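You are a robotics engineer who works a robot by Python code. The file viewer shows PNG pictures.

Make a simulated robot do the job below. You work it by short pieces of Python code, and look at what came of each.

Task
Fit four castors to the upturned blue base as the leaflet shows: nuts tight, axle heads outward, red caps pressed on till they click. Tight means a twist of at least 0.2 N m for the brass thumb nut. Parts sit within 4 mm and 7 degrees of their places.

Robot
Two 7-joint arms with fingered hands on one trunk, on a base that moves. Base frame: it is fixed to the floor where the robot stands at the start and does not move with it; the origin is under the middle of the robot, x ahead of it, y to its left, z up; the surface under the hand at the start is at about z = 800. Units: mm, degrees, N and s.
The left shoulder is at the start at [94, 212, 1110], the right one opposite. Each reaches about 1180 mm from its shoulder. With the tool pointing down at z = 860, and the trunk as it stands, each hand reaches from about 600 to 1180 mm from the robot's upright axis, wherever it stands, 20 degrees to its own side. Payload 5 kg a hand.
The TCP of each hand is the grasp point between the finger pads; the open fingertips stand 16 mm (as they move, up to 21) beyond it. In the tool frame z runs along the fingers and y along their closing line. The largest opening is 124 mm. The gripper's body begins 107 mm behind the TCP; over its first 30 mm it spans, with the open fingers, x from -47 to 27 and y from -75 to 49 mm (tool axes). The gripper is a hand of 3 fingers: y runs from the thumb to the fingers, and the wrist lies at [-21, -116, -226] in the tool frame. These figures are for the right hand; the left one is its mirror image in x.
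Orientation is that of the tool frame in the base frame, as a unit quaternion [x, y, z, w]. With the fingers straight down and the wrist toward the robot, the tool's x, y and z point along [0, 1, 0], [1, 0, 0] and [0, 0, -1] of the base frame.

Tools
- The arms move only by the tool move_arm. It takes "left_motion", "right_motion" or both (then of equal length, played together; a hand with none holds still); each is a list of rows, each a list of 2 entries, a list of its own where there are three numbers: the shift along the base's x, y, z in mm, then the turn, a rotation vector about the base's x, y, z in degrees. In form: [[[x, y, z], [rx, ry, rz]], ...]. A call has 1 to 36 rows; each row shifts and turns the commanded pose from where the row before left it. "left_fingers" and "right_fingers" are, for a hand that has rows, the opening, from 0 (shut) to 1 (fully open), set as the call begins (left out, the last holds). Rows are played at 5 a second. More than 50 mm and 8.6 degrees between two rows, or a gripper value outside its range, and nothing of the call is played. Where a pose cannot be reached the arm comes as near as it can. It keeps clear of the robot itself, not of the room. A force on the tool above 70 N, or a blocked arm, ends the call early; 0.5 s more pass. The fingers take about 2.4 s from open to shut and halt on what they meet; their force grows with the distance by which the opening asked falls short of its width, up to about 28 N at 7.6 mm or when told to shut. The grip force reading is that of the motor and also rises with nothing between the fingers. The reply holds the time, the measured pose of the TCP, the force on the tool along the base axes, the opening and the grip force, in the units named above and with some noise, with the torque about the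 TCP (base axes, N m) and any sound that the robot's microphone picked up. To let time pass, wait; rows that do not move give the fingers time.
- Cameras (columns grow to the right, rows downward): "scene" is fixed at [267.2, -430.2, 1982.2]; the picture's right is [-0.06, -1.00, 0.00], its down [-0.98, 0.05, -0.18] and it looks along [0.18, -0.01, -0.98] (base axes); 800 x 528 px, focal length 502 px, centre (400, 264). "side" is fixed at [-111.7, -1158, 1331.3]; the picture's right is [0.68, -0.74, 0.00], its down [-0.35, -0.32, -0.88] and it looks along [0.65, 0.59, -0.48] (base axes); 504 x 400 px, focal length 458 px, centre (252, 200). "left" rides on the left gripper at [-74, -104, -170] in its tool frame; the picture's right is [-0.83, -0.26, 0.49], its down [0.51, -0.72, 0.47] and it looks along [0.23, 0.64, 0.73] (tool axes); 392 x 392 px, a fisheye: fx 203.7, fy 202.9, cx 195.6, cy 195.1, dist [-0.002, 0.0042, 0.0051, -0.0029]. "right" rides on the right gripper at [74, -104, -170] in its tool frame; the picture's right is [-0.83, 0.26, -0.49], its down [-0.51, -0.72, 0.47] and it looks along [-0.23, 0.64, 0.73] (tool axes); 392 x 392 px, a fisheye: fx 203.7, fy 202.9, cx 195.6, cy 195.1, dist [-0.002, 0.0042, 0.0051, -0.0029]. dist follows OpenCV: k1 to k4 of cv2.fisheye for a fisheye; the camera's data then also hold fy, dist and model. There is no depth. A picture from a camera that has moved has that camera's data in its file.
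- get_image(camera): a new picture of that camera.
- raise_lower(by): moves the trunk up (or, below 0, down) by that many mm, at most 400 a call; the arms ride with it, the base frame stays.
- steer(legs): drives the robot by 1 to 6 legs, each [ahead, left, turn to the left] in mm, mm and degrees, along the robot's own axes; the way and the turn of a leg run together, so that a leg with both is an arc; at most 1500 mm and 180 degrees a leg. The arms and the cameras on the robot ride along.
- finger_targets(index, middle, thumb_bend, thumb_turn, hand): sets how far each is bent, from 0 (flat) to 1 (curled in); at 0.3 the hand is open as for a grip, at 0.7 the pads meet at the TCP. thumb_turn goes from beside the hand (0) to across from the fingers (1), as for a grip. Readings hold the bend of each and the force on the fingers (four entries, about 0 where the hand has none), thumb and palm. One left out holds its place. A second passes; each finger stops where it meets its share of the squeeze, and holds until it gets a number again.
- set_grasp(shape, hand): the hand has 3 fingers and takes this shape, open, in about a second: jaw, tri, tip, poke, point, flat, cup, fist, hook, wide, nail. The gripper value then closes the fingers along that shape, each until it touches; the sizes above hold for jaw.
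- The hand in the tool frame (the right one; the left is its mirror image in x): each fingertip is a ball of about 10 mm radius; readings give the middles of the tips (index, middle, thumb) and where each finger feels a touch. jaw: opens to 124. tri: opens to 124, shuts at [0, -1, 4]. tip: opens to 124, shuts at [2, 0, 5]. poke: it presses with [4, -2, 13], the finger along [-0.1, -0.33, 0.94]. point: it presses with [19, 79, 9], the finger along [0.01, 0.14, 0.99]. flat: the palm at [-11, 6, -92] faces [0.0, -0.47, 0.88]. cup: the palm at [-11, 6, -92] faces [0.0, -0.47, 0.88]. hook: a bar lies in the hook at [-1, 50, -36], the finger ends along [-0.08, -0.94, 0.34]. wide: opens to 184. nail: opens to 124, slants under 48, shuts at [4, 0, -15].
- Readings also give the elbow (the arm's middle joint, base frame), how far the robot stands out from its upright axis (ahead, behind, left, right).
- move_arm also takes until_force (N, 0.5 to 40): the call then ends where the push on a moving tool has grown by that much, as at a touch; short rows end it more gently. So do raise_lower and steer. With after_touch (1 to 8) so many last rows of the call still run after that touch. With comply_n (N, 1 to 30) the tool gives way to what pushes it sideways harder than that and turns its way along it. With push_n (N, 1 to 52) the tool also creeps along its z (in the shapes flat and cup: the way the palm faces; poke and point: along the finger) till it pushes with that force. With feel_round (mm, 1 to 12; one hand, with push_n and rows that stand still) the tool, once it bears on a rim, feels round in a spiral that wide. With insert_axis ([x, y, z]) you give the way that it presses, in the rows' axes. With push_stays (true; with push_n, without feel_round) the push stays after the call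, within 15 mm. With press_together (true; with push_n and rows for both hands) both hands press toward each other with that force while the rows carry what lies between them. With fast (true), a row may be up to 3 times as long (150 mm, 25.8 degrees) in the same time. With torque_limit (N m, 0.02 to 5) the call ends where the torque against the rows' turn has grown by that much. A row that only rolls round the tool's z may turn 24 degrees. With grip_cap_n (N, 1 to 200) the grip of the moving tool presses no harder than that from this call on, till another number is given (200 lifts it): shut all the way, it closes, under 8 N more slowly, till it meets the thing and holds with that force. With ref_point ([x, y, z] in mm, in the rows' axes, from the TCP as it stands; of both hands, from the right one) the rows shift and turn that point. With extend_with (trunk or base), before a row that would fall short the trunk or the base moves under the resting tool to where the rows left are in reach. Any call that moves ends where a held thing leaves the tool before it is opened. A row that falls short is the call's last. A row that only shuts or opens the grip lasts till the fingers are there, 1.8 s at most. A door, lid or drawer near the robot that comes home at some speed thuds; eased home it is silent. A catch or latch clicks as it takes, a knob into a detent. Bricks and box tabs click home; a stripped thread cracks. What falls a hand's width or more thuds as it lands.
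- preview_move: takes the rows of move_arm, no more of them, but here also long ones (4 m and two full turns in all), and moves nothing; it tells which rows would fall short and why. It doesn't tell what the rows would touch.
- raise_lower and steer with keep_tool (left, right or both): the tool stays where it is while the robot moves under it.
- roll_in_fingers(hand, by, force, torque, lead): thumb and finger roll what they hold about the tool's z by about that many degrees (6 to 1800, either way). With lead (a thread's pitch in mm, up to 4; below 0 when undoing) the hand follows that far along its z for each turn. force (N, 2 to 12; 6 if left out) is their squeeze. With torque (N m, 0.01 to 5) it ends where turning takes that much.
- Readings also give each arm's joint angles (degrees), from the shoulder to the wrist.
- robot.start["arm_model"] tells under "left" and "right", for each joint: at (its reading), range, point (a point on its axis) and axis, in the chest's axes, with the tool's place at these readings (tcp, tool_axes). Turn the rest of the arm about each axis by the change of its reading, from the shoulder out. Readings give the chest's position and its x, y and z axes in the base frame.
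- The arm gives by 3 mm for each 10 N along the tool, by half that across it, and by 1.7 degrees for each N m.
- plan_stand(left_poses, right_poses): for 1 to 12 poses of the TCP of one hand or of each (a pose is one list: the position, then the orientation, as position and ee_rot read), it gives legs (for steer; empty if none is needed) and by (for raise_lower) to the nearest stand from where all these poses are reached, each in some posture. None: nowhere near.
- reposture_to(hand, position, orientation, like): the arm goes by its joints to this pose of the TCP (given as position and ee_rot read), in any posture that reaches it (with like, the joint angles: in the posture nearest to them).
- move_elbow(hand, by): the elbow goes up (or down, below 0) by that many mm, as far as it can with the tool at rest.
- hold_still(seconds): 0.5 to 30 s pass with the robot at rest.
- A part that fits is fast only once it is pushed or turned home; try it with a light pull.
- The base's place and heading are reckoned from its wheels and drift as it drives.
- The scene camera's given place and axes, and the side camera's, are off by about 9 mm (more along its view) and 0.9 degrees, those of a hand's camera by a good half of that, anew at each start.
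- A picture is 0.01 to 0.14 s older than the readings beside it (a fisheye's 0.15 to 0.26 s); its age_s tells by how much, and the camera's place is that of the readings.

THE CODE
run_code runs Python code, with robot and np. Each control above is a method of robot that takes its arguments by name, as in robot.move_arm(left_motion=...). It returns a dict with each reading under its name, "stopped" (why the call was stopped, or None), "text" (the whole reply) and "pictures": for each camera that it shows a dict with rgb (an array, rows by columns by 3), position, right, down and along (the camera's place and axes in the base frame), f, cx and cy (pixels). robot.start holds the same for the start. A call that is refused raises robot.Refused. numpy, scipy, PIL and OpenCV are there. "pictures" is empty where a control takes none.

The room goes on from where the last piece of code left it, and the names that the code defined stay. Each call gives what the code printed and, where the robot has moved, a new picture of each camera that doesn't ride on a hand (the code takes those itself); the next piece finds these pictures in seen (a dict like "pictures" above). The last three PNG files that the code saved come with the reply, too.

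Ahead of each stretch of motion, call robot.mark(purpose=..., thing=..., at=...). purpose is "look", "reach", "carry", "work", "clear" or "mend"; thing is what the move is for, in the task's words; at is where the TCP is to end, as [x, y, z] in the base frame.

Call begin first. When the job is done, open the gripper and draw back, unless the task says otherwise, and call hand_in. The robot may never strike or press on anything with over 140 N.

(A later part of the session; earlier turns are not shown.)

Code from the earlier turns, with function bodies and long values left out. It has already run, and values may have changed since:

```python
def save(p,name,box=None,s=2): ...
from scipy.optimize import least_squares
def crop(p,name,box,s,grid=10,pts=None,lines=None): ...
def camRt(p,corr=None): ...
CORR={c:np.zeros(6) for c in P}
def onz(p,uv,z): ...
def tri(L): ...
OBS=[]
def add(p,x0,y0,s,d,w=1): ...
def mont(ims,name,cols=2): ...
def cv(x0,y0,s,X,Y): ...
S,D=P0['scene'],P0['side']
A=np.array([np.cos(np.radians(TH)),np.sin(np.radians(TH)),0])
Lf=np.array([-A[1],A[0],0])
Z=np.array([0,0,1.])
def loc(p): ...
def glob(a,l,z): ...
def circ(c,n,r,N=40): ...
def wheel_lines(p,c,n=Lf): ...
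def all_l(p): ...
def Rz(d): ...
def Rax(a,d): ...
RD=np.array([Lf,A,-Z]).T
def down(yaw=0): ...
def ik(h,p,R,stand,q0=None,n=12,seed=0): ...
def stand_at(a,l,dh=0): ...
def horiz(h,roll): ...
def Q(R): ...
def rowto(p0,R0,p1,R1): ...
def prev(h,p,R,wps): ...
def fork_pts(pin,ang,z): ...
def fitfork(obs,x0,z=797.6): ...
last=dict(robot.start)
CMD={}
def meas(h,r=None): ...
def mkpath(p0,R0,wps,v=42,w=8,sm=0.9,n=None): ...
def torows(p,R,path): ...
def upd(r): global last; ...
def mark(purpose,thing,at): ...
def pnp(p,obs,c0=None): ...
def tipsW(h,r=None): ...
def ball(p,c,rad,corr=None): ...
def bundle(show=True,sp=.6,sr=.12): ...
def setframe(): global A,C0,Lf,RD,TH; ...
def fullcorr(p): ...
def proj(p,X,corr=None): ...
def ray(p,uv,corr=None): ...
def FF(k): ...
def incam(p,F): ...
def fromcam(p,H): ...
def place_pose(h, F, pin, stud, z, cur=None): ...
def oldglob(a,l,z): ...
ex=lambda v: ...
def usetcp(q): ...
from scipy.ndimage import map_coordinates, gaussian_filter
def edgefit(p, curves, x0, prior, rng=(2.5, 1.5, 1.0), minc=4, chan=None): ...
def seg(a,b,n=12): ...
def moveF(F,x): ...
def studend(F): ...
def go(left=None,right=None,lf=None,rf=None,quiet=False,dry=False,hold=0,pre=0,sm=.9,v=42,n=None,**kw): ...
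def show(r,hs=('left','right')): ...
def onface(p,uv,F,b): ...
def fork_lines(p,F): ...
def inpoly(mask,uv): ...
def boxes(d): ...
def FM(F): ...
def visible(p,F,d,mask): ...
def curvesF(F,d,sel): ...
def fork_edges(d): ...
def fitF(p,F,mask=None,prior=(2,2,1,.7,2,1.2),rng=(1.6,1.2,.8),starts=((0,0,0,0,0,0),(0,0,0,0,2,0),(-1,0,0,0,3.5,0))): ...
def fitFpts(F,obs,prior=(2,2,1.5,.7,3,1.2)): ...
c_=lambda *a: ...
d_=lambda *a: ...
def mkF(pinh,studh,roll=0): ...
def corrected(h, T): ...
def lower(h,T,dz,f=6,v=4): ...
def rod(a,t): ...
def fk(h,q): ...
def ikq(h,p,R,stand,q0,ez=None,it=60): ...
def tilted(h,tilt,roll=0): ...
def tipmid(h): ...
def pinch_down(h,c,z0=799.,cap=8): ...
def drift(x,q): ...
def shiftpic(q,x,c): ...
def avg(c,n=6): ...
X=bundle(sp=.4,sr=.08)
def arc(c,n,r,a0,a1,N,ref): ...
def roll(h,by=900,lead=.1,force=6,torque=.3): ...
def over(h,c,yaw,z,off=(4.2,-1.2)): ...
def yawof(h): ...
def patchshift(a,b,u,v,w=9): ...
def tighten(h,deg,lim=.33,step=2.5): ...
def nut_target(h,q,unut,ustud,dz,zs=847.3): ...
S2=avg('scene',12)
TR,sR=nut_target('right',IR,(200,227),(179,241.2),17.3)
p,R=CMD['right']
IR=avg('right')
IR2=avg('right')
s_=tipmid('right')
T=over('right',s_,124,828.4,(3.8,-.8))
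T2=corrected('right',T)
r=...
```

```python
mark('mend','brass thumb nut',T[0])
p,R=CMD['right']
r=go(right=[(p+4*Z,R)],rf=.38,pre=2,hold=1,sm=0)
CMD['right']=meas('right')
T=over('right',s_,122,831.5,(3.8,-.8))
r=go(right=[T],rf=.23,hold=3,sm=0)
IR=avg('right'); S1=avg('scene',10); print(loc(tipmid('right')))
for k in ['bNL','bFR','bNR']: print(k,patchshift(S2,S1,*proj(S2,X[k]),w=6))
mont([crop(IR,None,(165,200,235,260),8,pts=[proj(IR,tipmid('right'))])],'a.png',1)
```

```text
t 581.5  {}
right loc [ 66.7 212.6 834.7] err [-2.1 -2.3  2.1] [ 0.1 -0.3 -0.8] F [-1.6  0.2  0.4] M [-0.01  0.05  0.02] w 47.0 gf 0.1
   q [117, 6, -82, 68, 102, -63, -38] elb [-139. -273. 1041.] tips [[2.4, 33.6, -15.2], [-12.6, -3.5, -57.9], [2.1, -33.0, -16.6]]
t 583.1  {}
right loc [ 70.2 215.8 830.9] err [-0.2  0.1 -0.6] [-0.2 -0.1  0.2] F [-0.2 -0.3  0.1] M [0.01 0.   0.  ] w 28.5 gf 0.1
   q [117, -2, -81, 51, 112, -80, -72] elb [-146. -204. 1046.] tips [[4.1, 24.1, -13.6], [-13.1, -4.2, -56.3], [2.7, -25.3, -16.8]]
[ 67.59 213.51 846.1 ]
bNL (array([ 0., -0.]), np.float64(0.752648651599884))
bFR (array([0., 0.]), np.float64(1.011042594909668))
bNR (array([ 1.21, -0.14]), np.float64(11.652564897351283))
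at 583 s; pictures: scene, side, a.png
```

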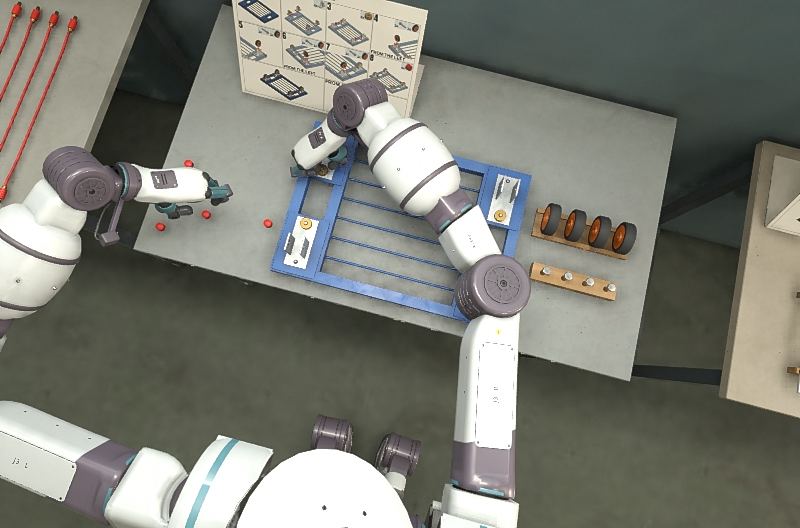

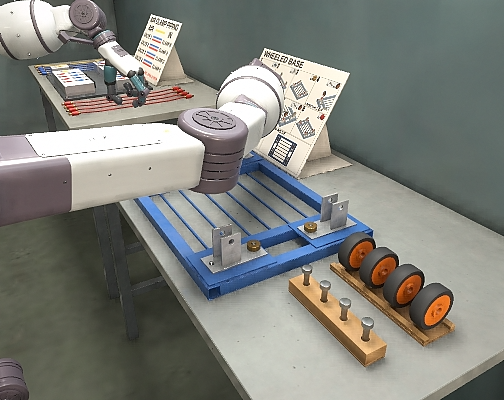

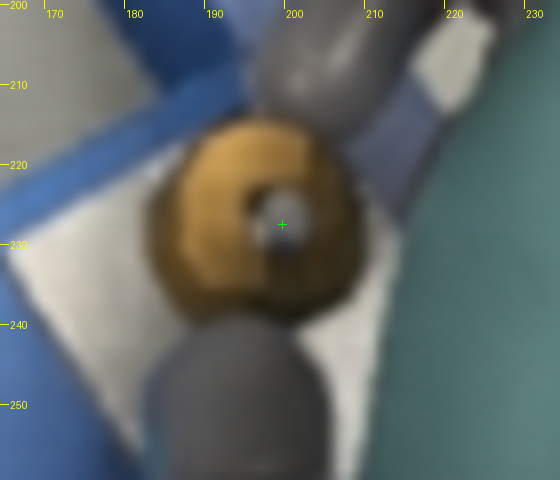

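```python
p,R=CMD['right']
r=go(right=[(p-2.2*Z,R)],rf=0,grip_cap_n=200,hold=5)
if r['right_finger_force']>20 and r['right_gripper_width']<26:
    mark('work','brass thumb nut',p)
    r=tighten('right',40,lim=.3)
```

```text
t 584.7  {}
right loc [ 71.1 216.5 829.3] err [0.8 0.8 0. ] [-0.2 -0.1  0.1] F [-0.  -0.  -0.1] M [ 0.06  0.02 -0.03] w 18.4 gf 28.0
   q [118, -2, -82, 51, 114, -79, -72] elb [-143. -202. 1051.] tips [[4.5, 17.3, -15.5], [-11.5, -4.0, -68.0], [2.6, -21.2, -16.3]] ff [23.7, 0.0, 0.1, 0.0, 24.2, 0.0] touch [[5.0, 12.1, -15.5], None, [3.0, -13.1, -16.9]]
t 590.7 STOP stopped in row 14 (right hand): the torque grew by the amount asked; the commanded pose is now the measured one {}
right loc [ 72.2 214.6 826.9] err [0. 0. 0.] [0. 0. 0.] F [ 0.2 -0.7  0.6] M [0.07 0.01 0.28] w 18.7 gf 28.7
   q [119, 7, -88, 69, 104, -57, -35] elb [-136. -276. 1060.] tips [[4.5, 17.3, -15.5], [-12.2, -3.2, -71.4], [2.1, -21.2, -16.8]] ff [26.1, 0.0, 0.0, 0.0, 27.0, 0.0] touch [[4.3, 12.1, -15.0], None, [2.5, -14.4, -16.9]]
yaw 91.26913625333452
at 591 s; pictures: scene, side
```

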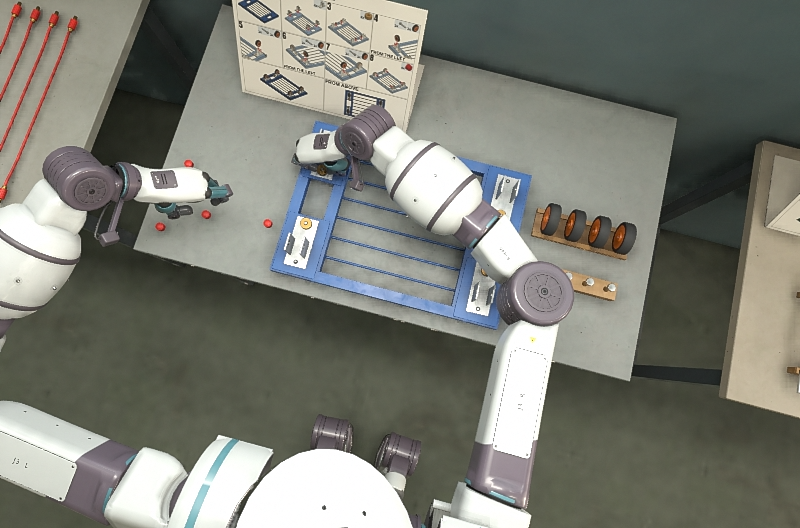

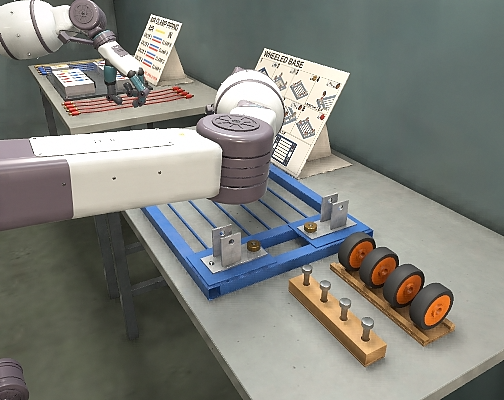

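```python
X=bundle(sp=.6,sr=.1,show=False); setframe(); print(CORR)
allp=[]
for o in OBS:
    if not any(o[0] is q for q in allp): allp.append(o[0])
rp=[q for q in allp if q['cam']=='right']; print([(i,loc(q['tcp'][0]).round().tolist(),q['E'].round(1).tolist()) for i,q in enumerate(rp)])
print([(k,loc(X[k]).round(1).tolist()) for k in('ax1','ax2','ax3','ax4','studFL','studNL','studFR','studNR')])
orange=lambda im:im[...,0]-im[...,2]
def disc(c,s,r,n=None,N=36): n=Lf if n is None else n; return circ(c+s*n,n,r,N)
W0=[glob(88.5,l,843) for l in(-334.5,-392,-449.5,-507)]
views=[(S2,1),(D,-1),(rp[1],1),(rp[3],-1)]
def multi_edge(items,x0,prior,rng=(2.5,1.5,1.)):
    # items: list of (picture, curves(x), channel)
    x=np.array(x0,float)
    for R_ in rng:
        T=[]
        for p,cf,chan in items:
            im=p['rgb'].astype(float); im=im if chan is None else chan(im)[...,None]; tg=[];ns=[];ws=[]
            for c in cf(x):
                uv=proj(p,c); t=np.gradient(uv,axis=0); t/=np.linalg.norm(t,axis=1)[:,None]+1e-9; n=np.c_[-t[:,1],t[:,0]]
                s=np.arange(-R_-.5,R_+.51,.1); pts=uv[:,None]+n[:,None]*s[None,:,None]
                pr=np.stack([map_coordinates(im[...,k],[pts[...,1],pts[...,0]],order=3,mode='nearest') for k in range(im.shape[2])],-1)
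                g=np.linalg.norm(pr[:,10:]-pr[:,:-10],axis=-1); sm_=s[5:-5]; j=g.argmax(1); m=g.max(1); ok=(j>0)&(j<len(sm_)-1)&(m>(10 if chan else 4))
                tg.append(uv+n*sm_[j][:,None]); ns.append(n); ws.append(ok*np.minimum(m/20,1))
            T.append((p,cf,*map(np.concatenate,(tg,ns,ws))))
        f=lambda y: np.concatenate([((proj(p,np.concatenate(cf(y)))-tg)*ns).sum(1)*ws/.3 for p,cf,tg,ns,ws in T]+[(y-x0)/np.array(prior)])
        s=least_squares(f,x,loss='cauchy'); x=s.x
    st=[]
    for p,cf,tg,ns,ws in T:
        e=np.abs(((proj(p,np.concatenate(cf(x)))-tg)*ns).sum(1))[ws>0]; st.append((len(e),len(ws),round(float(np.median(e)),2) if len(e) else None))
    return x,st
B3=lambda:np.array([A,Lf,Z]).T
WC=[]
for w in W0:
    x,st=multi_edge([(p,(lambda x,s=s:[disc(w+B3()@x[:3],s*x[4],x[3])]),orange) for p,s in views],[0,0,0,30,11.5],[3,3,3,2,1]); print(loc(w+B3()@x[:3]),x[3:],st); WC.append(w+B3()@x[:3])
L=lambda p,s:[proj(p,disc(w,s*11.5,29.5)) for w in WC]+[proj(p,disc(w,0,37.3)) for w in WC]
mont([crop(rp[1],None,(275,325,360,392),8,lines=L(rp[1],1)),crop(rp[3],None,(55,100,160,225),5,lines=L(rp[3],-1))],'a.png')
```

```text
[ 565.51 -471.46  833.62] -17.948597314346124 430.904441217545 313.95318138081
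{'scene': array([ 3.13,  1.85,  8.9 , -0.66,  0.8 , -0.5 ]), 'side': array([ 1.19, -0.98,  9.1 ,  0.39, -0.27,  0.21]), 'left': array([ 5.32,  0.98, -4.73, -0.12,  0.36, -0.21]), 'right': array([ 6.  ,  1.36,  5.62, -0.54, -0.18, -0.03])}
[(0, [-96.0, -78.0, 1118.0], [0.2, 0.0, -0.3, -0.0, 0.0, -0.0]), (1, [282.0, -54.0, 906.0], [0.1, 0.2, 0.7, -0.0, 0.0, 0.0]), (2, [129.0, -165.0, 901.0], [-0.5, 0.1, -0.2, -0.0, -0.1, 0.0]), (3, [67.0, -607.0, 956.0], [0.2, 1.1, -0.4, 0.0, -0.0, -0.0]), (4, [71.0, -210.0, 873.0], [1.0, 0.4, 0.2, -0.1, 0.1, 0.0]), (5, [73.0, -212.0, 828.0], [-0.1, -0.5, 0.1, 0.0, -0.0, 0.0]), (6, [76.0, -215.0, 828.0], [0.1, -0.1, 0.0, 0.0, 0.0, -0.0]), (7, [-171.0, -386.0, 829.0], [-0.3, 0.3, -0.1, -0.0, -0.0, 0.0]), (8, [-65.0, -212.0, 869.0], [0.4, -0.3, 0.1, 0.0, 0.0, -0.0]), (9, [250.0, -177.0, 827.0], [-1.1, -0.2, 0.0, 0.0, -0.1, 0.0]), (10, [69.0, 219.0, 871.0], [1.7, 0.1, 0.0, -0.0, 0.1, -0.0])]
[('ax1', [-35.4, -344.7, 858.0]), ('ax2', [-35.4, -394.7, 858.1]), ('ax3', [-35.4, -444.4, 857.8]), ('ax4', [-35.5, -494.3, 858.1]), ('studFL', [67.3, 215.5, 847.2]), ('studNL', [-66.9, 215.8, 847.1]), ('studFR', [67.1, -214.6, 846.7]), ('studNR', [-67.1, -214.4, 847.1])]
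[  88.36 -332.8   842.13] [28.06 11.45] [(36, 36, 0.18), (28, 36, 0.12), (36, 36, 0.1), (26, 36, 0.11)]
[  88.71 -390.9   841.81] [27.87 10.9 ] [(35, 36, 0.1), (31, 36, 0.19), (16, 36, 0.2), (36, 36, 0.11)]
[  88.78 -449.07  841.6 ] [27.83 10.67] [(36, 36, 0.11), (36, 36, 0.09), (14, 36, 0.21), (36, 36, 0.11)]
[  88.51 -507.22  841.87] [27.78 10.84] [(36, 36, 0.1), (36, 36, 0.1), (14, 36, 0.4), (36, 36, 0.1)]
at 591 s; pictures: a.png
```

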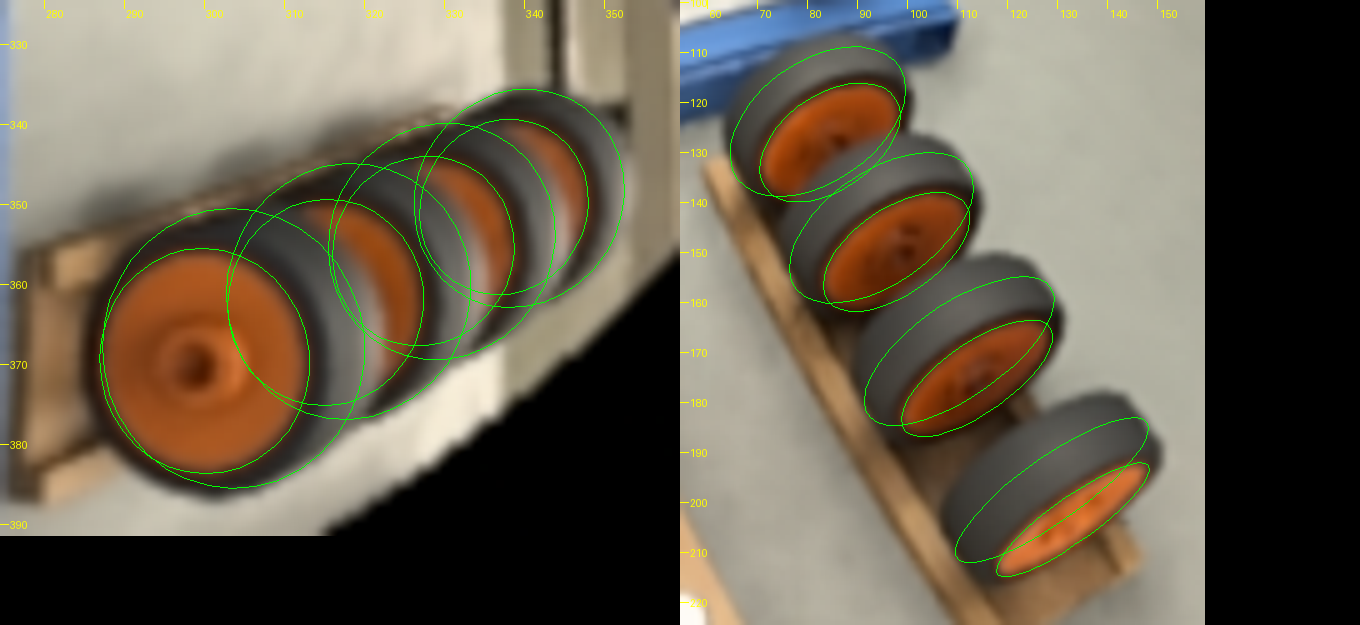

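```python
for h in('left','right'): CMD[h]=meas(h)
p0,R0=CMD['left']; q0,Q0=CMD['right']
RA=down(-45); hvA=X['ax1']*[1,1,0]+900*Z
Lw=[(p0+10*Z,R0,5),(glob(-80,-230,985),RA),(hvA+40*Z,RA),(hvA,RA,20)]
Rw=[(q0+100*Z-8*A,Q0,25),(glob(70,-100,975),down(50)),(glob(100,-560,960),down(5))]
if go(left=Lw,right=Rw,dry=True,v=48):
    mark('reach','axle',hvA-42*Z)
    r=upd(robot.set_grasp(shape='tri',hand='left')); show(r,('left',))
    r=go(left=Lw,right=Rw,lf=.26,rf=.3,pre=2,hold=2,v=48)
    IL=avg('left')
    mont([crop(IL,None,(140,180,260,300),7,lines=[ball(IL,t,9) for t in IL['tips']]+[proj(IL,circ(X['ax1'],Z,9))])],'a.png',1)
```

```text
23 rows; ['every row is in reach']
t 591.6  {}
left loc [-110.4  399.7  960.1] err [ 0.   0.  -0.1] [0. 0. 0.] F [-0.1  0.2  0.3] M [ 0.04  0.01 -0.02] w 116.6 gf 0.1
   q [90, 89, -45, 112, 113, -69, -34] elb [-573.  644. 1112.] tips [[-10.8, 64.4, 5.8], [12.8, 66.4, 5.5], [-0.6, -70.4, 3.3]]
t 599.0  {}
left loc [ -34.6 -344.5  898.8] err [ 0.7  0.2 -1.2] [-0.2  0.   0.1] F [-0.2  0.  -0.3] M [ 0.01 -0.03 -0.02] w 29.7 gf 0.2
   q [111, 5, -72, 98, 53, -80, 42] elb [-150.  174. 1001.] tips [[-12.9, 26.0, 4.7], [11.7, 26.0, 4.8], [0.1, -26.4, 4.1]]
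right loc [  99.9 -560.9  960.8] err [-0.1 -0.9  0.8] [ 0.2  0.3 -0.3] F [ 0.2 -0.9 -0. ] M [ 0.02 -0.03  0.01] w 36.8 gf 0.0
   q [136, 72, -95, 92, 84, -60, 17] elb [-439. -705. 1138.] tips [[4.6, 28.1, -13.5], [-11.8, -2.9, -57.1], [2.6, -28.9, -16.7]]
at 599 s; pictures: scene, side, a.png
```

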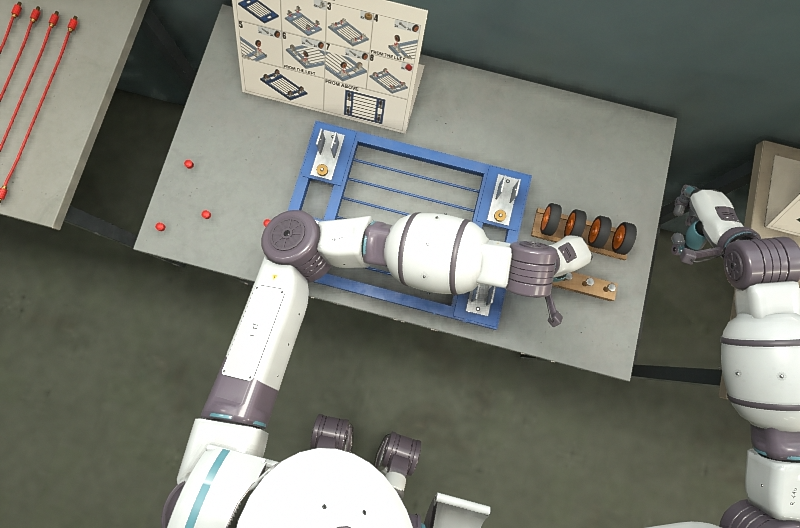

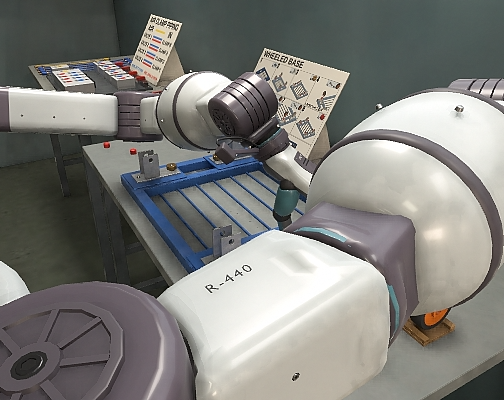

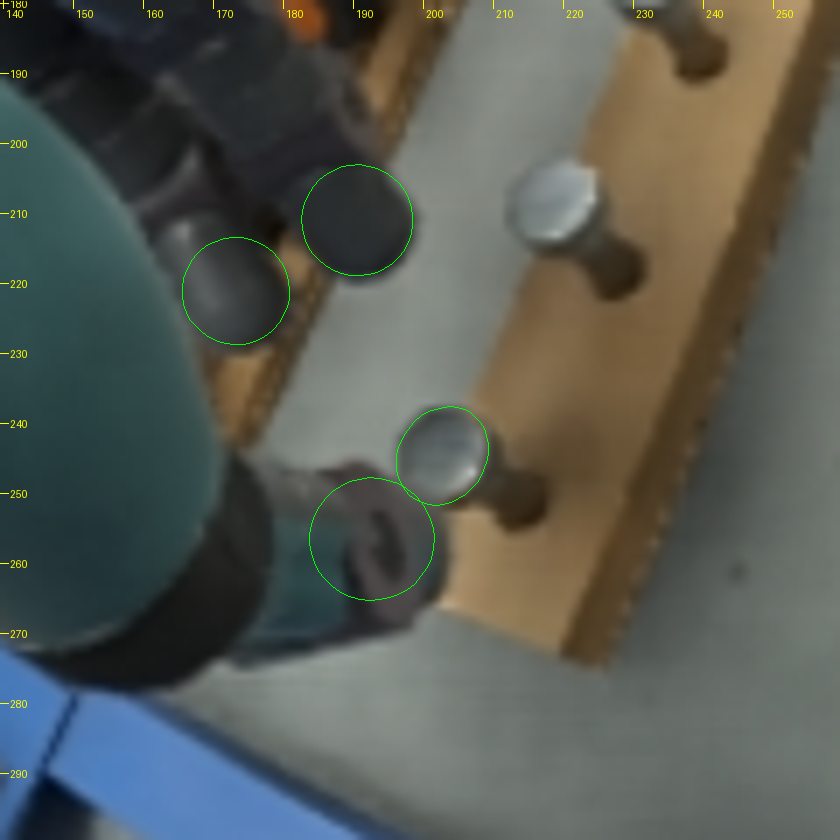

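```python
CMD['left']=meas('left'); RA=down(-34); g=X['ax1']*[1,1,0]+859*Z+0.5*RA[:,0]+2*RA[:,1]
r=go(left=[(g+20*Z,RA),(g,RA)],v=12,sm=0,hold=1)
T=corrected('left',(g,RA))
r=go(left=[T],lf=0,grip_cap_n=14,hold=4)
IL_g=avg('left')
mont([crop(IL_g,None,(150,195,230,275),9,lines=[ball(IL_g,t,9) for t in IL_g['tips']]+[proj(IL_g,circ(X['ax1'],Z,9))])],'a.png',1)
```

```text
t 600.4  {}
left loc [ -34.2 -346.1  860.4] err [-0.8 -0.7  1.4] [-0.2  0.1  0. ] F [-1.1  0.2 -1.1] M [-0.02 -0.02 -0.02] w 29.7 gf 0.0
   q [109, 4, -76, 98, 45, -83, 54] elb [-155.  164.  979.] tips [[-12.9, 26.0, 4.7], [11.7, 26.0, 4.8], [0.1, -26.4, 4.1]]
t 601.9  {}
left loc [ -33.3 -343.7  858.6] err [-0.7  0.9  1. ] [0.  0.2 0. ] F [-0.   0.2  0.5] M [0.04 0.   0.  ] w 5.9 gf 9.9
   q [109, 4, -76, 98, 45, -83, 54] elb [-155.  164.  979.] tips [[-13.0, 15.3, 5.7], [12.3, 9.5, 4.8], [1.1, -14.4, 2.5]] ff [6.1, 2.1, 0.0, 0.1, 7.4, 0.0] touch [[-9.2, 10.2, 4.5], [5.3, 6.9, 3.8], [-1.8, -5.6, 4.5]]
at 602 s; pictures: scene, side, a.png
```

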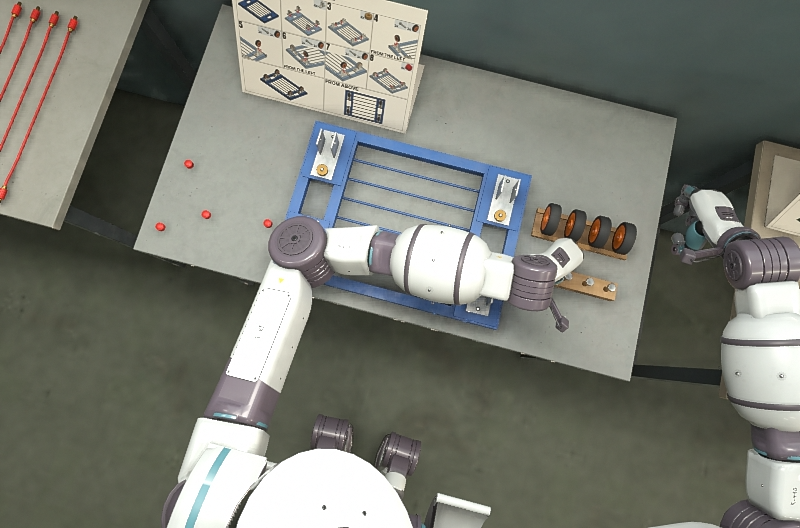

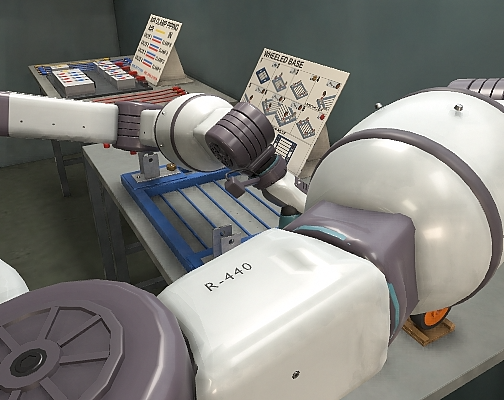

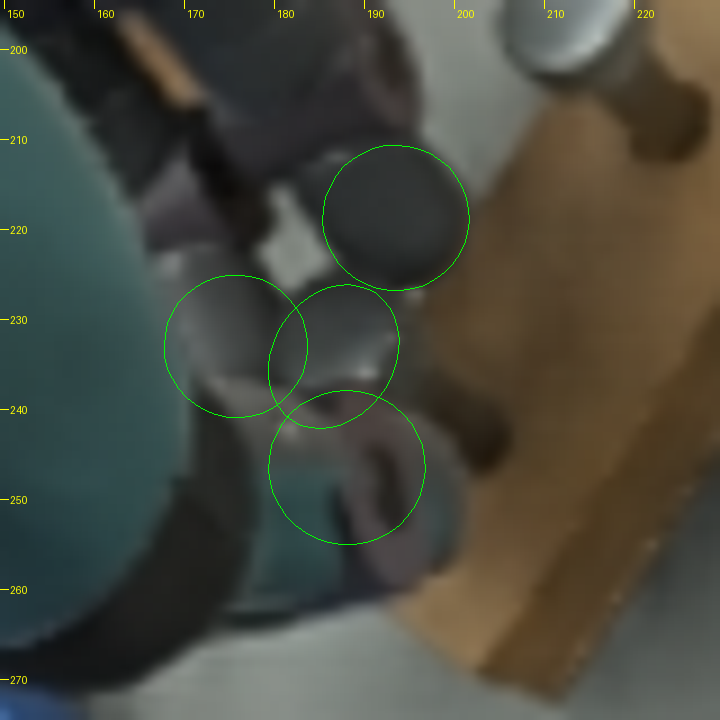

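```python
p,R=CMD['left']
mark('carry','axle',glob(125,300,880))
r=go(left=[(p+30*Z,R,8),(p+62*Z,R,14)],pre=1,hold=2,sm=0)
IL=avg('left'); S1=avg('scene')
p,R=IL['tcp']; hd=p+R@np.array([-3,3,4.4])
mont([crop(IL,None,(160,200,240,280),9,lines=[proj(IL,circ(hd+R[:,2]*d,Z,5)) for d in(20,40,54)]),crop(IL,None,(160,200,240,280),9)],'a.png')
```

```text
t 604.0  {}
left loc [ -32.5 -343.8  921.7] err [0.1 0.8 2.1] [0.  0.2 0. ] F [-0.2  0.1  0.1] M [0.   0.03 0.02] w 3.4 gf 9.6
   q [112, 3, -72, 98, 49, -87, 53] elb [-147.  161. 1014.] tips [[-12.5, 16.1, 5.9], [12.5, 7.9, 3.9], [2.0, -13.1, 3.5]] ff [9.2, 2.8, 0.0, 0.0, 8.7, 0.0] touch [[-9.3, 11.6, 5.0], [4.4, 5.0, 4.1], [-1.7, -4.8, 5.3]]
at 604 s; pictures: scene, side, a.png
```

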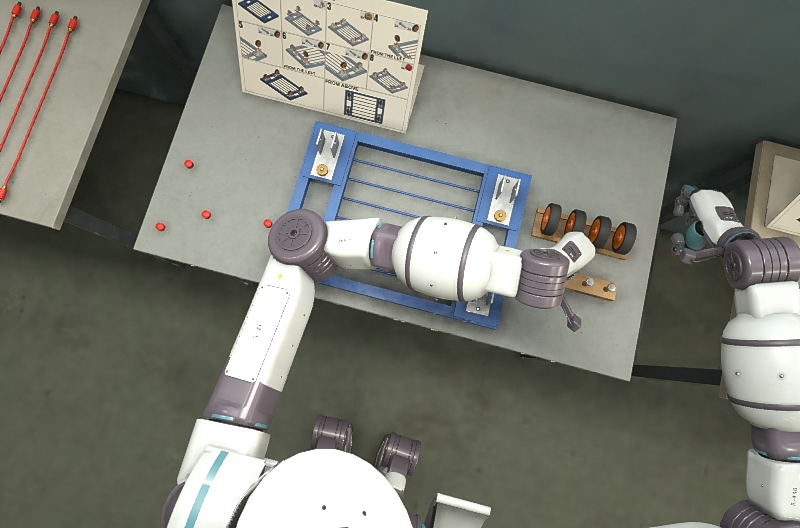

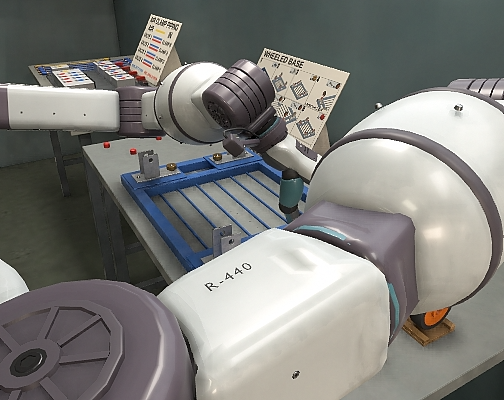

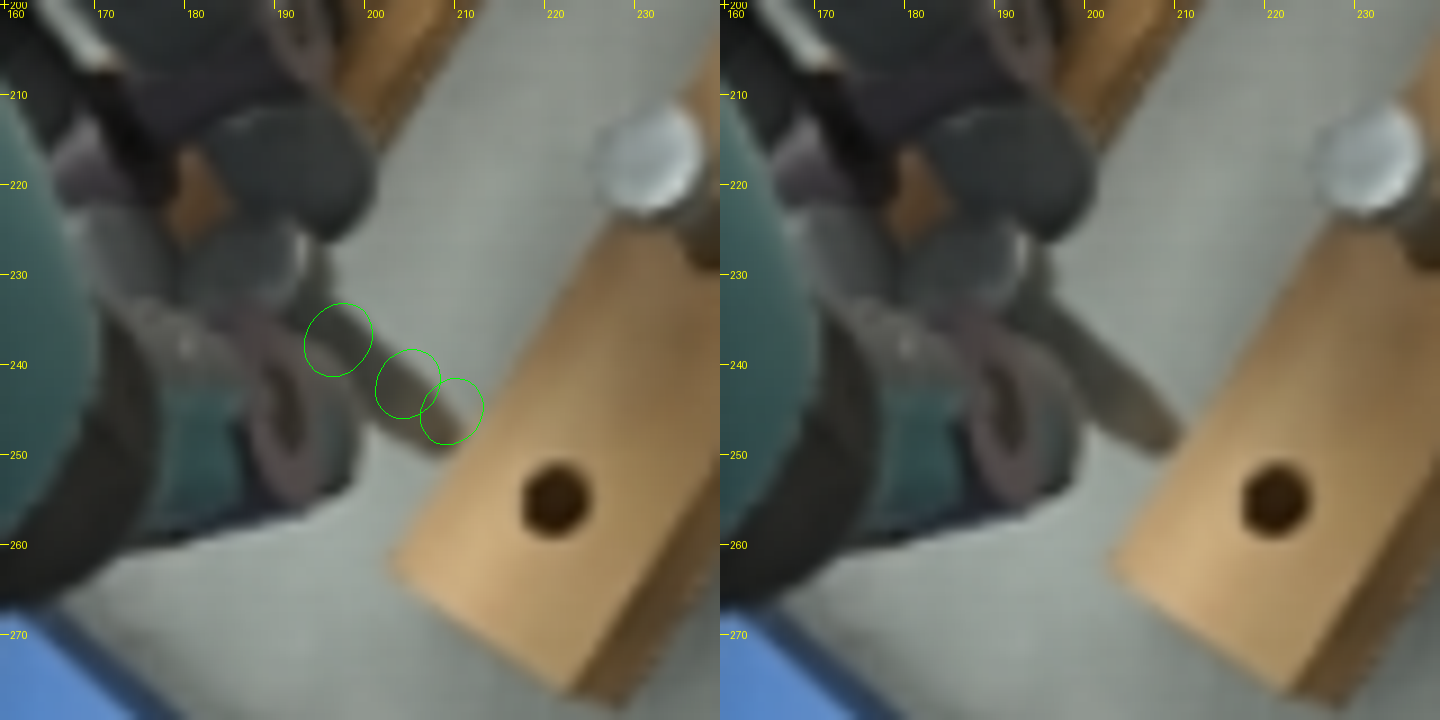

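```python
MOUNTED=[]; RACK=[0,1,2,3]
def armspheres(h,q,st=None):
    st=st or (np.array(last['chest position']),np.array(last['chest axes']).T); pts=fk(h,q)[2]@st[1].T+st[0]; s,e,w=pts[1],pts[3],pts[5]
    return [(s+(e-s)*f,55) for f in(.5,.75)]+[(e,72)]+[(e+(w-e)*f,r) for f,r in((.2,52),(.35,52),(.5,72),(.6,78),(.7,70),(.85,48),(1,52))]
def clearance(h,q):
    out=[]
    def box(c,lo,hi): return np.linalg.norm(np.maximum(np.maximum(np.array(lo)-c,c-np.array(hi)),0))
    Bx={'table':((-222,-590,0),(440,598,815)),'base':((-190,-270,0),(190,270,832)),'axles':((-55,-520,0),(-15,-320,858))}
    for k,(a,l) in dict(FL=(125,215),NL=(-125,215),FR=(125,-215),NR=(-125,-215)).items(): Bx[k]=((a-37,l-28,0),(a+37,l+28,917)) if k in MOUNTED else ((a-20,l-20,0),(a+20,l+20,892))
    for i in RACK: Bx['w%d'%i]=((51,loc(WC[i])[1]-13,0),(126,loc(WC[i])[1]+13,880))
    for j,(c,r) in enumerate(armspheres(h,q)):
        c=loc(c)
        for k,(lo,hi) in Bx.items(): out.append((round(box(c,lo,hi)-r),k,j))
        u=np.clip(((c[0]-224)*.49+(c[2]-800)*.872),0,300); out.append((round(np.linalg.norm(c-np.array([224+.49*u,np.clip(c[1],53,474),800+.872*u]))-r),'leaflet',j))
    return sorted(out)[:3]
def predict(h,p,R,ez=None):
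    st=(np.array(last['chest position']),np.array(last['chest axes']).T); o=ikq(h,p,R,st,last[h+'_joint angles'],ez=ez or last[h+'_elbow'][2]); return round(o[0]),o[2].round().tolist(),loc(o[3][3]).round().tolist(),clearance(h,o[2])
print(clearance('left',last['left_joint angles']))
for h in('left','right'): CMD[h]=meas(h)
p0,R0=CMD['left']; q0,Q0=CMD['right']
RH=horiz('left',35); hvL=glob(120,345,925)
Lw=[(glob(-30,-300,985),R0),(glob(20,200,1010),Rax(Lf,15)@Rax(A,-45)@down(-15)),(glob(100,345,965),RH),(hvL,RH,25)]
hvW=WC[0]+75*Z-2*Lf
Rw=[(q0-20*Lf*0+5*Z,Q0,1.2),(hvW+30*Z,RD),(hvW,RD,20)]
print(predict('left',glob(125,300,880),RH))
if go(left=Lw,right=Rw,dry=True,v=45):
    r=upd(robot.set_grasp(shape='tip',hand='right'))
    r=go(left=Lw,right=Rw,rf=.78,hold=2,v=45)
    print(clearance('left',last['left_joint angles']),predict('left',glob(125,245,880),RH))
    IL=avg('left'); IR=avg('right')
    mont([crop(IL,None,(130,150,270,300),5,lines=fork_lines(IL,mkF(glob(157.3,215.5,831.5),glob(67.3,215.5,831.5)))),crop(IR,None,(110,160,250,310),5,lines=[ball(IR,t,9) for t in IR['tips']]+[proj(IR,disc(WC[0],11,28)),proj(IR,disc(WC[0],0,37))])],'a.png')
```

```text
[(55, 'NL', 2), (110, 'base', 2), (127, 'table', 2)]
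(0, [88.0, 64.0, -60.0, 80.0, 144.0, -47.0, 40.0], [-418.0, 581.0, 982.0], [(57, 'table', 6), (60, 'table', 7), (62, 'table', 9)])
24 rows; ['every row is in reach']
t 610.4  {}
left loc [119.9 344.  924.2] err [-0.1 -1.  -0.8] [ 0.1 -0.1  0. ] F [-0.1 -0.1 -0.4] M [ 0.   -0.01 -0.01] w 4.1 gf 9.3
   q [72, 56, -23, 78, 120, -64, 54] elb [-427.  553.  905.] tips [[-13.9, 15.9, 6.0], [12.7, 8.7, 4.5], [1.1, -12.9, 2.4]] ff [10.4, 3.0, 0.0, 0.1, 8.8, 0.0] touch [[-10.1, 10.4, 5.4], [5.0, 5.8, 4.0], [-2.0, -4.5, 4.1]]
right loc [  86.9 -334.3  917.3] err [-1.4  0.5  0.2] [-0.2 -0.  -0.2] F [ 0.5  0.1 -0.1] M [0.01 0.   0.02] w 94.5 gf 0.1
   q [134, 61, -97, 108, 65, -66, 54] elb [-352. -658. 1146.] tips [[-0.3, 57.9, 4.5], [-13.9, -3.6, -56.1], [-0.5, -58.4, 3.7]]
[(53, 'table', 5), (54, 'table', 6), (69, 'table', 7)] (0, [74.0, 56.0, -36.0, 85.0, 122.0, -50.0, 55.0], [-417.0, 550.0, 904.0], [(26, 'table', 6), (29, 'table', 5), (36, 'table', 7)])
at 610 s; pictures: scene, side, a.png
```

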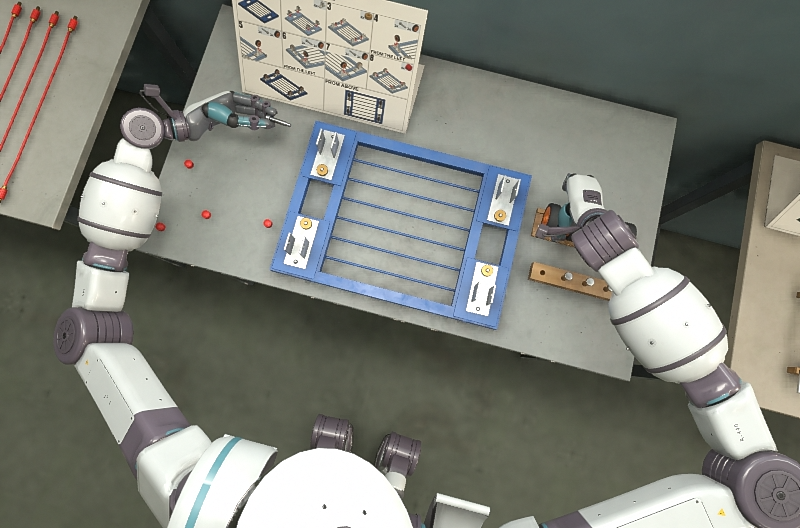

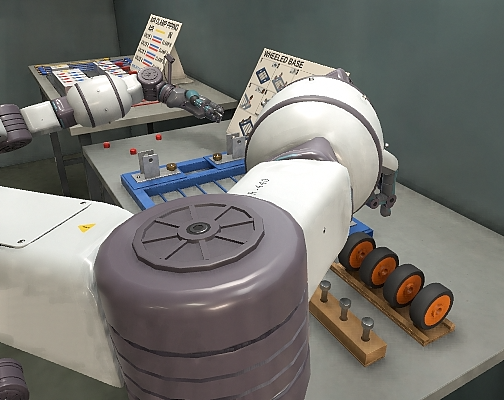

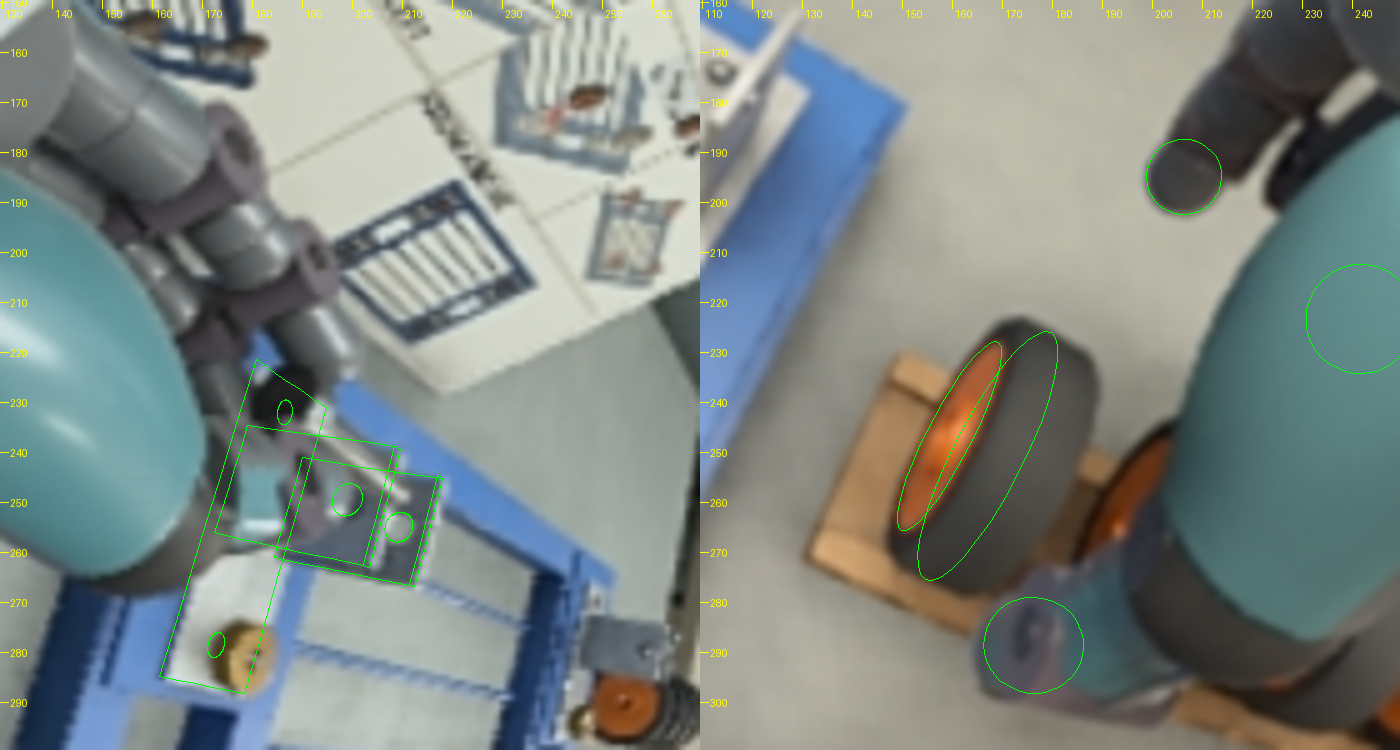

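```python
x,st=multi_edge([(IR,lambda x:[disc(WC[0]+B3()@x,11,28)],orange)],[0,0,0],[2,2,.3]); print(x,st)
w=WC[0]+B3()@x*.7
CMD['right']=meas('right'); g=w+4.3*Z-0.3*Lf
mark('reach','wheel',g)
r=go(right=[(g+25*Z,RD),(g,RD)],v=16,hold=1)
r=go(right=[corrected('right',(g,RD))],rf=0,grip_cap_n=16,hold=4)
IR_g=avg('right')
x,st=multi_edge([(IR_g,lambda x:[disc(w+B3()@x,11,28)],orange)],[0,0,0],[3,3,.3]); print(x,st,loc(w+B3()@x),loc(tipmid('right')))
mont([crop(IR_g,None,(130,170,250,300),6,lines=[ball(IR_g,t,9) for t in IR_g['tips']]+[proj(IR_g,disc(w+B3()@x,11,28)),proj(IR_g,disc(w+B3()@x,0,37))])],'a.png',1)
```

```text
[ 0.37 -0.79 -0.14] [(36, 36, 0.15)]
t 612.1  {}
right loc [  88.2 -334.4  850.4] err [-0.4 -0.8  4.1] [-0.2 -0.  -0.1] F [ 0.1 -0.6  7. ] M [-0.03 -0.01  0.  ] w 94.5 gf 0.0
   q [128, 60, -99, 108, 59, -61, 57] elb [-348. -655. 1121.] tips [[-0.3, 57.9, 4.5], [-13.0, -4.0, -57.8], [-0.5, -58.4, 3.7]] ff [0.0, 6.3, 0.1, 0.0, 0.0, 0.0] touch [None, [-8.8, 0.7, -30.3], None]
t 613.6  {}
right loc [  89.7 -333.7  848.4] err [ 0.7 -0.9  6.1] [ 0.4 -0.3  0.4] F [ 1.  -3.2 10.9] M [-0.05  0.02  0.03] w 68.1 gf 16.4
   q [128, 60, -98, 108, 59, -60, 57] elb [-352. -659. 1120.] tips [[-0.4, 39.9, 4.4], [-11.8, -4.5, -60.9], [0.1, -49.9, 2.8]] ff [7.4, 7.0, 0.0, 0.0, 8.7, 0.1] touch [[0.4, 33.0, 6.1], [-8.7, -0.1, -32.4], [0.0, -41.6, 3.5]]
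[-2.5   1.01 -0.2 ] [(36, 36, 0.17)] [  86.12 -332.34  841.84] [  84.72 -333.9   844.78]
at 614 s; pictures: scene, side, a.png
```

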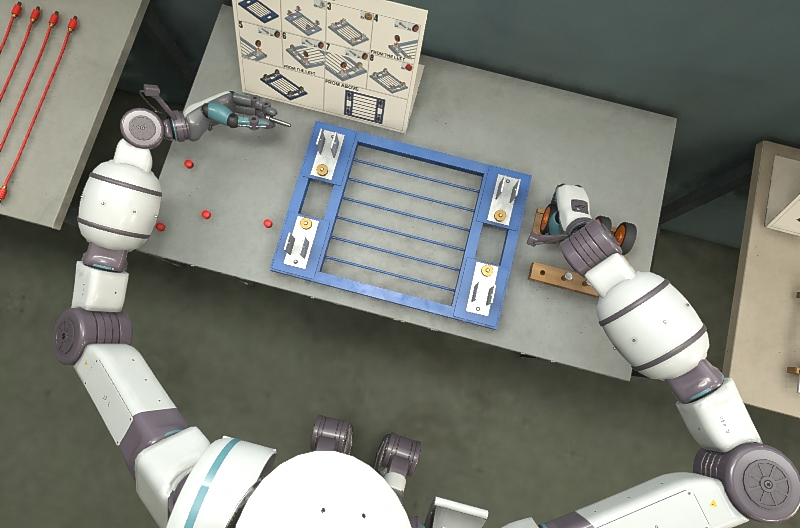

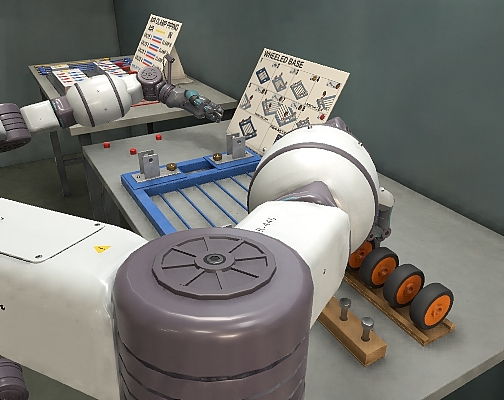

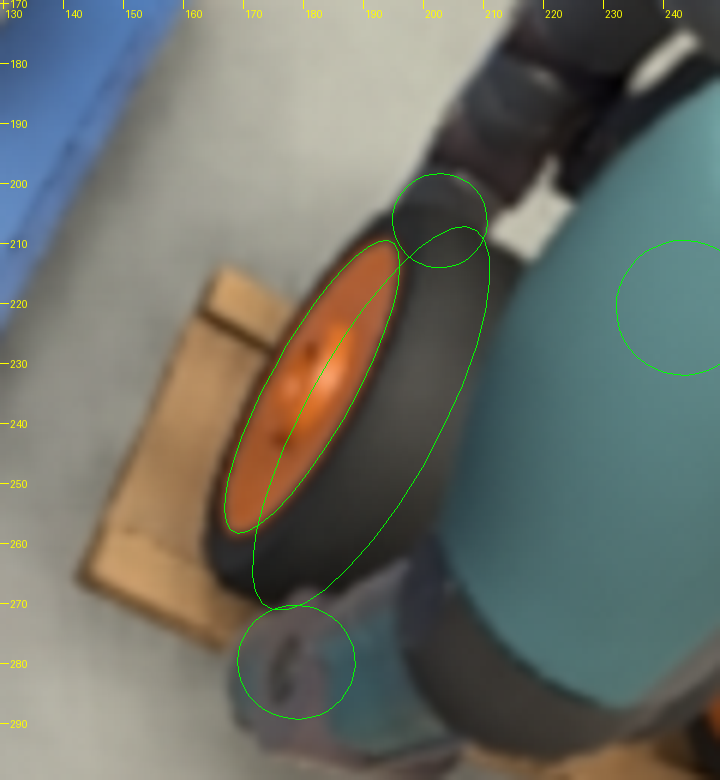

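```python
p,R=CMD['right']
r=go(right=[(p+4*Z,R)],sm=0)
print(r['right_bend'])
r=upd(robot.finger_targets(hand='right',middle=1.0)); show(r,('right',)); print(r['right_bend'])
```

```text
t 614.3  {}
right loc [  90.8 -333.5  848.8] err [ 1.8 -0.6  2.5] [ 0.3 -0.2  0.4] F [-0.8 -0.9  4. ] M [-0.03  0.01  0.  ] w 66.7 gf 15.8
   q [128, 60, -98, 108, 59, -60, 57] elb [-352. -659. 1120.] tips [[0.2, 40.7, 5.0], [-12.3, -4.0, -69.7], [-0.6, -48.0, 3.4]] ff [15.8, 0.0, 0.0, 0.0, 15.1, 0.0] touch [[0.1, 34.1, 5.4], None, [-1.4, -39.4, 2.1]]
[0.49, 1.0, 0.47, 1.0]
t 615.2  {}
right loc [  90.7 -333.6  848.8] err [ 1.7 -0.7  2.5] [ 0.3 -0.2  0.4] F [ 0.2 -0.5  4. ] M [-0.03 -0.01  0.03] w 73.7 gf 15.8
   q [128, 60, -98, 108, 59, -60, 57] elb [-352. -659. 1120.] tips [[0.2, 40.7, 5.0], [-12.3, -8.3, -69.3], [-0.6, -48.0, 3.4]] ff [15.9, 0.1, 0.0, 0.0, 14.9, 0.0] touch [[0.1, 34.0, 6.5], None, [-1.5, -39.8, 2.4]]
[0.49, 1.0, 0.47, 1.0]
at 615 s; pictures: scene, side
```

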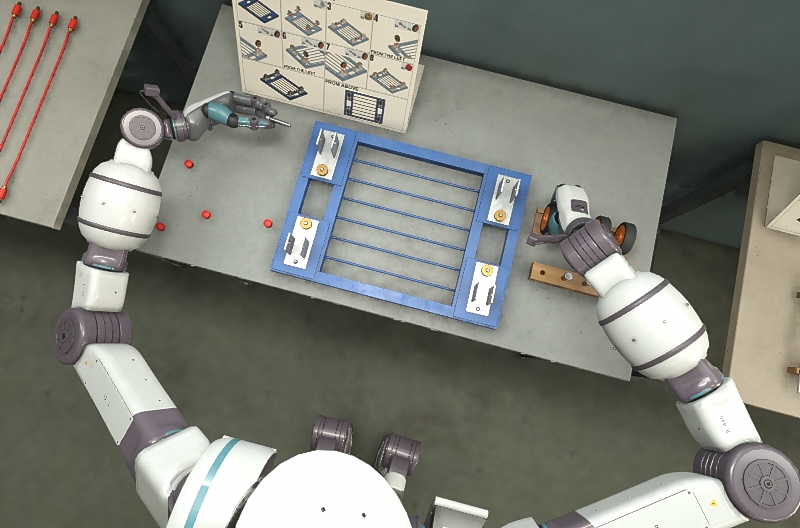

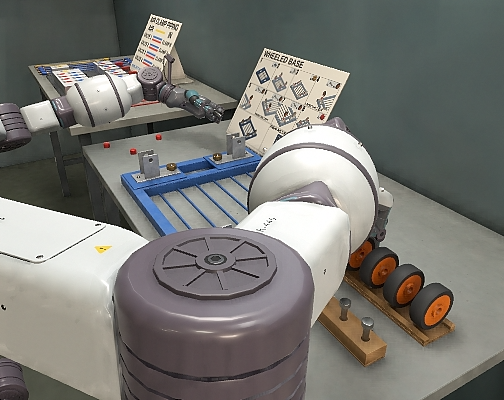

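```python
p,R=meas('right'); wt=R.T@(glob(87.2,-332.8,841.9)-p); print(wt)
HOLE={'FL':glob(125.3,215.5,879.5),'NL':glob(-124.9,215.5,879.5),'FR':glob(124.8,-214.9,879.5),'NR':glob(-124.9,-215,879.5)}
q0,Q0=CMD['right']; hv=HOLE['FL']+57*Z-RD@wt
Rw=[(q0+30*Z,Q0,12),(q0+125*Z+15*Lf,RD,30),(glob(115,150,975),RD),(hv+10*Z,RD),(hv,RD,15)]
CMD['left']=meas('left'); RH=horiz('left',45); preL=HOLE['FL']+100*Lf-RH@np.array([-4,2,0])
Lw=[(CMD['left'][0],CMD['left'][1]),(preL,RH,3.2)]
print(predict('left',preL-70*Lf,RH,ez=880),predict('right',hv-57*Z,RD))
if go(left=Lw,right=Rw,dry=True):
    mark('carry','wheel',hv-57*Z); RACK.remove(0)
    r=go(left=Lw,right=Rw,hold=3)
    print(clearance('left',last['left_joint angles']),clearance('right',last['right_joint angles']))
    IL=avg('left'); IR=avg('right')
    FFL=mkF(glob(157.3,215.5,831.5),glob(67.3,215.5,831.5))
    crop(IL,'a.png',(150,180,280,300),9,lines=fork_lines(IL,FFL))
    crop(IR,'b.png',(70,170,250,320),7,lines=fork_lines(IR,FFL))
```

```text
[ 0.8  -3.53  6.9 ]
(0, [71.0, 52.0, -27.0, 84.0, 111.0, -61.0, 69.0], [-410.0, 529.0, 880.0], [(25, 'table', 5), (26, 'table', 6), (40, 'table', 7)]) (0, [126.0, 0.0, -91.0, 74.0, 55.0, -80.0, 78.0], [-139.0, -223.0, 1119.0], [(155, 'NR', 2), (181, 'NR', 3), (186, 'FL', 9)])
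21 rows; ['every row is in reach']
t 620.1  {}
left loc [119.  317.3 878.5] err [-2.   1.8  0.4] [ 0.  -0.3 -0. ] F [-0.2 -0.1 -0.6] M [ 0.02 -0.    0.  ] w 5.2 gf 9.8
   q [73, 56, -28, 78, 118, -64, 61] elb [-418.  549.  904.] tips [[-13.1, 16.0, 5.4], [12.1, 8.7, 4.2], [0.6, -12.9, 2.8]] ff [10.8, 3.9, 0.0, 0.0, 9.1, 0.0] touch [[-8.9, 10.0, 4.9], [5.5, 5.9, 5.1], [-2.4, -5.5, 4.3]]
right loc [129.5 214.5 943.1] err [ 0.7 -0.2 -0.3] [-0.1 -0.2  0.4] F [-0.   0.1 -1.1] M [ 0.02  0.01 -0.02] w 73.5 gf 15.2
   q [134, 0, -95, 74, 64, -78, 78] elb [-143. -221. 1184.] tips [[0.9, 39.7, 4.3], [-12.3, -8.3, -69.3], [0.5, -48.0, 3.9]] ff [14.9, 0.1, 0.1, 0.1, 15.1, 0.0] touch [[0.8, 34.3, 6.4], None, [0.2, -39.9, 2.3]]
[(36, 'table', 6), (38, 'table', 5), (49, 'table', 7)] [(220, 'NR', 2), (241, 'FL', 9), (242, 'NR', 1)]
at 620 s; pictures: scene, side, a.png, b.png
```

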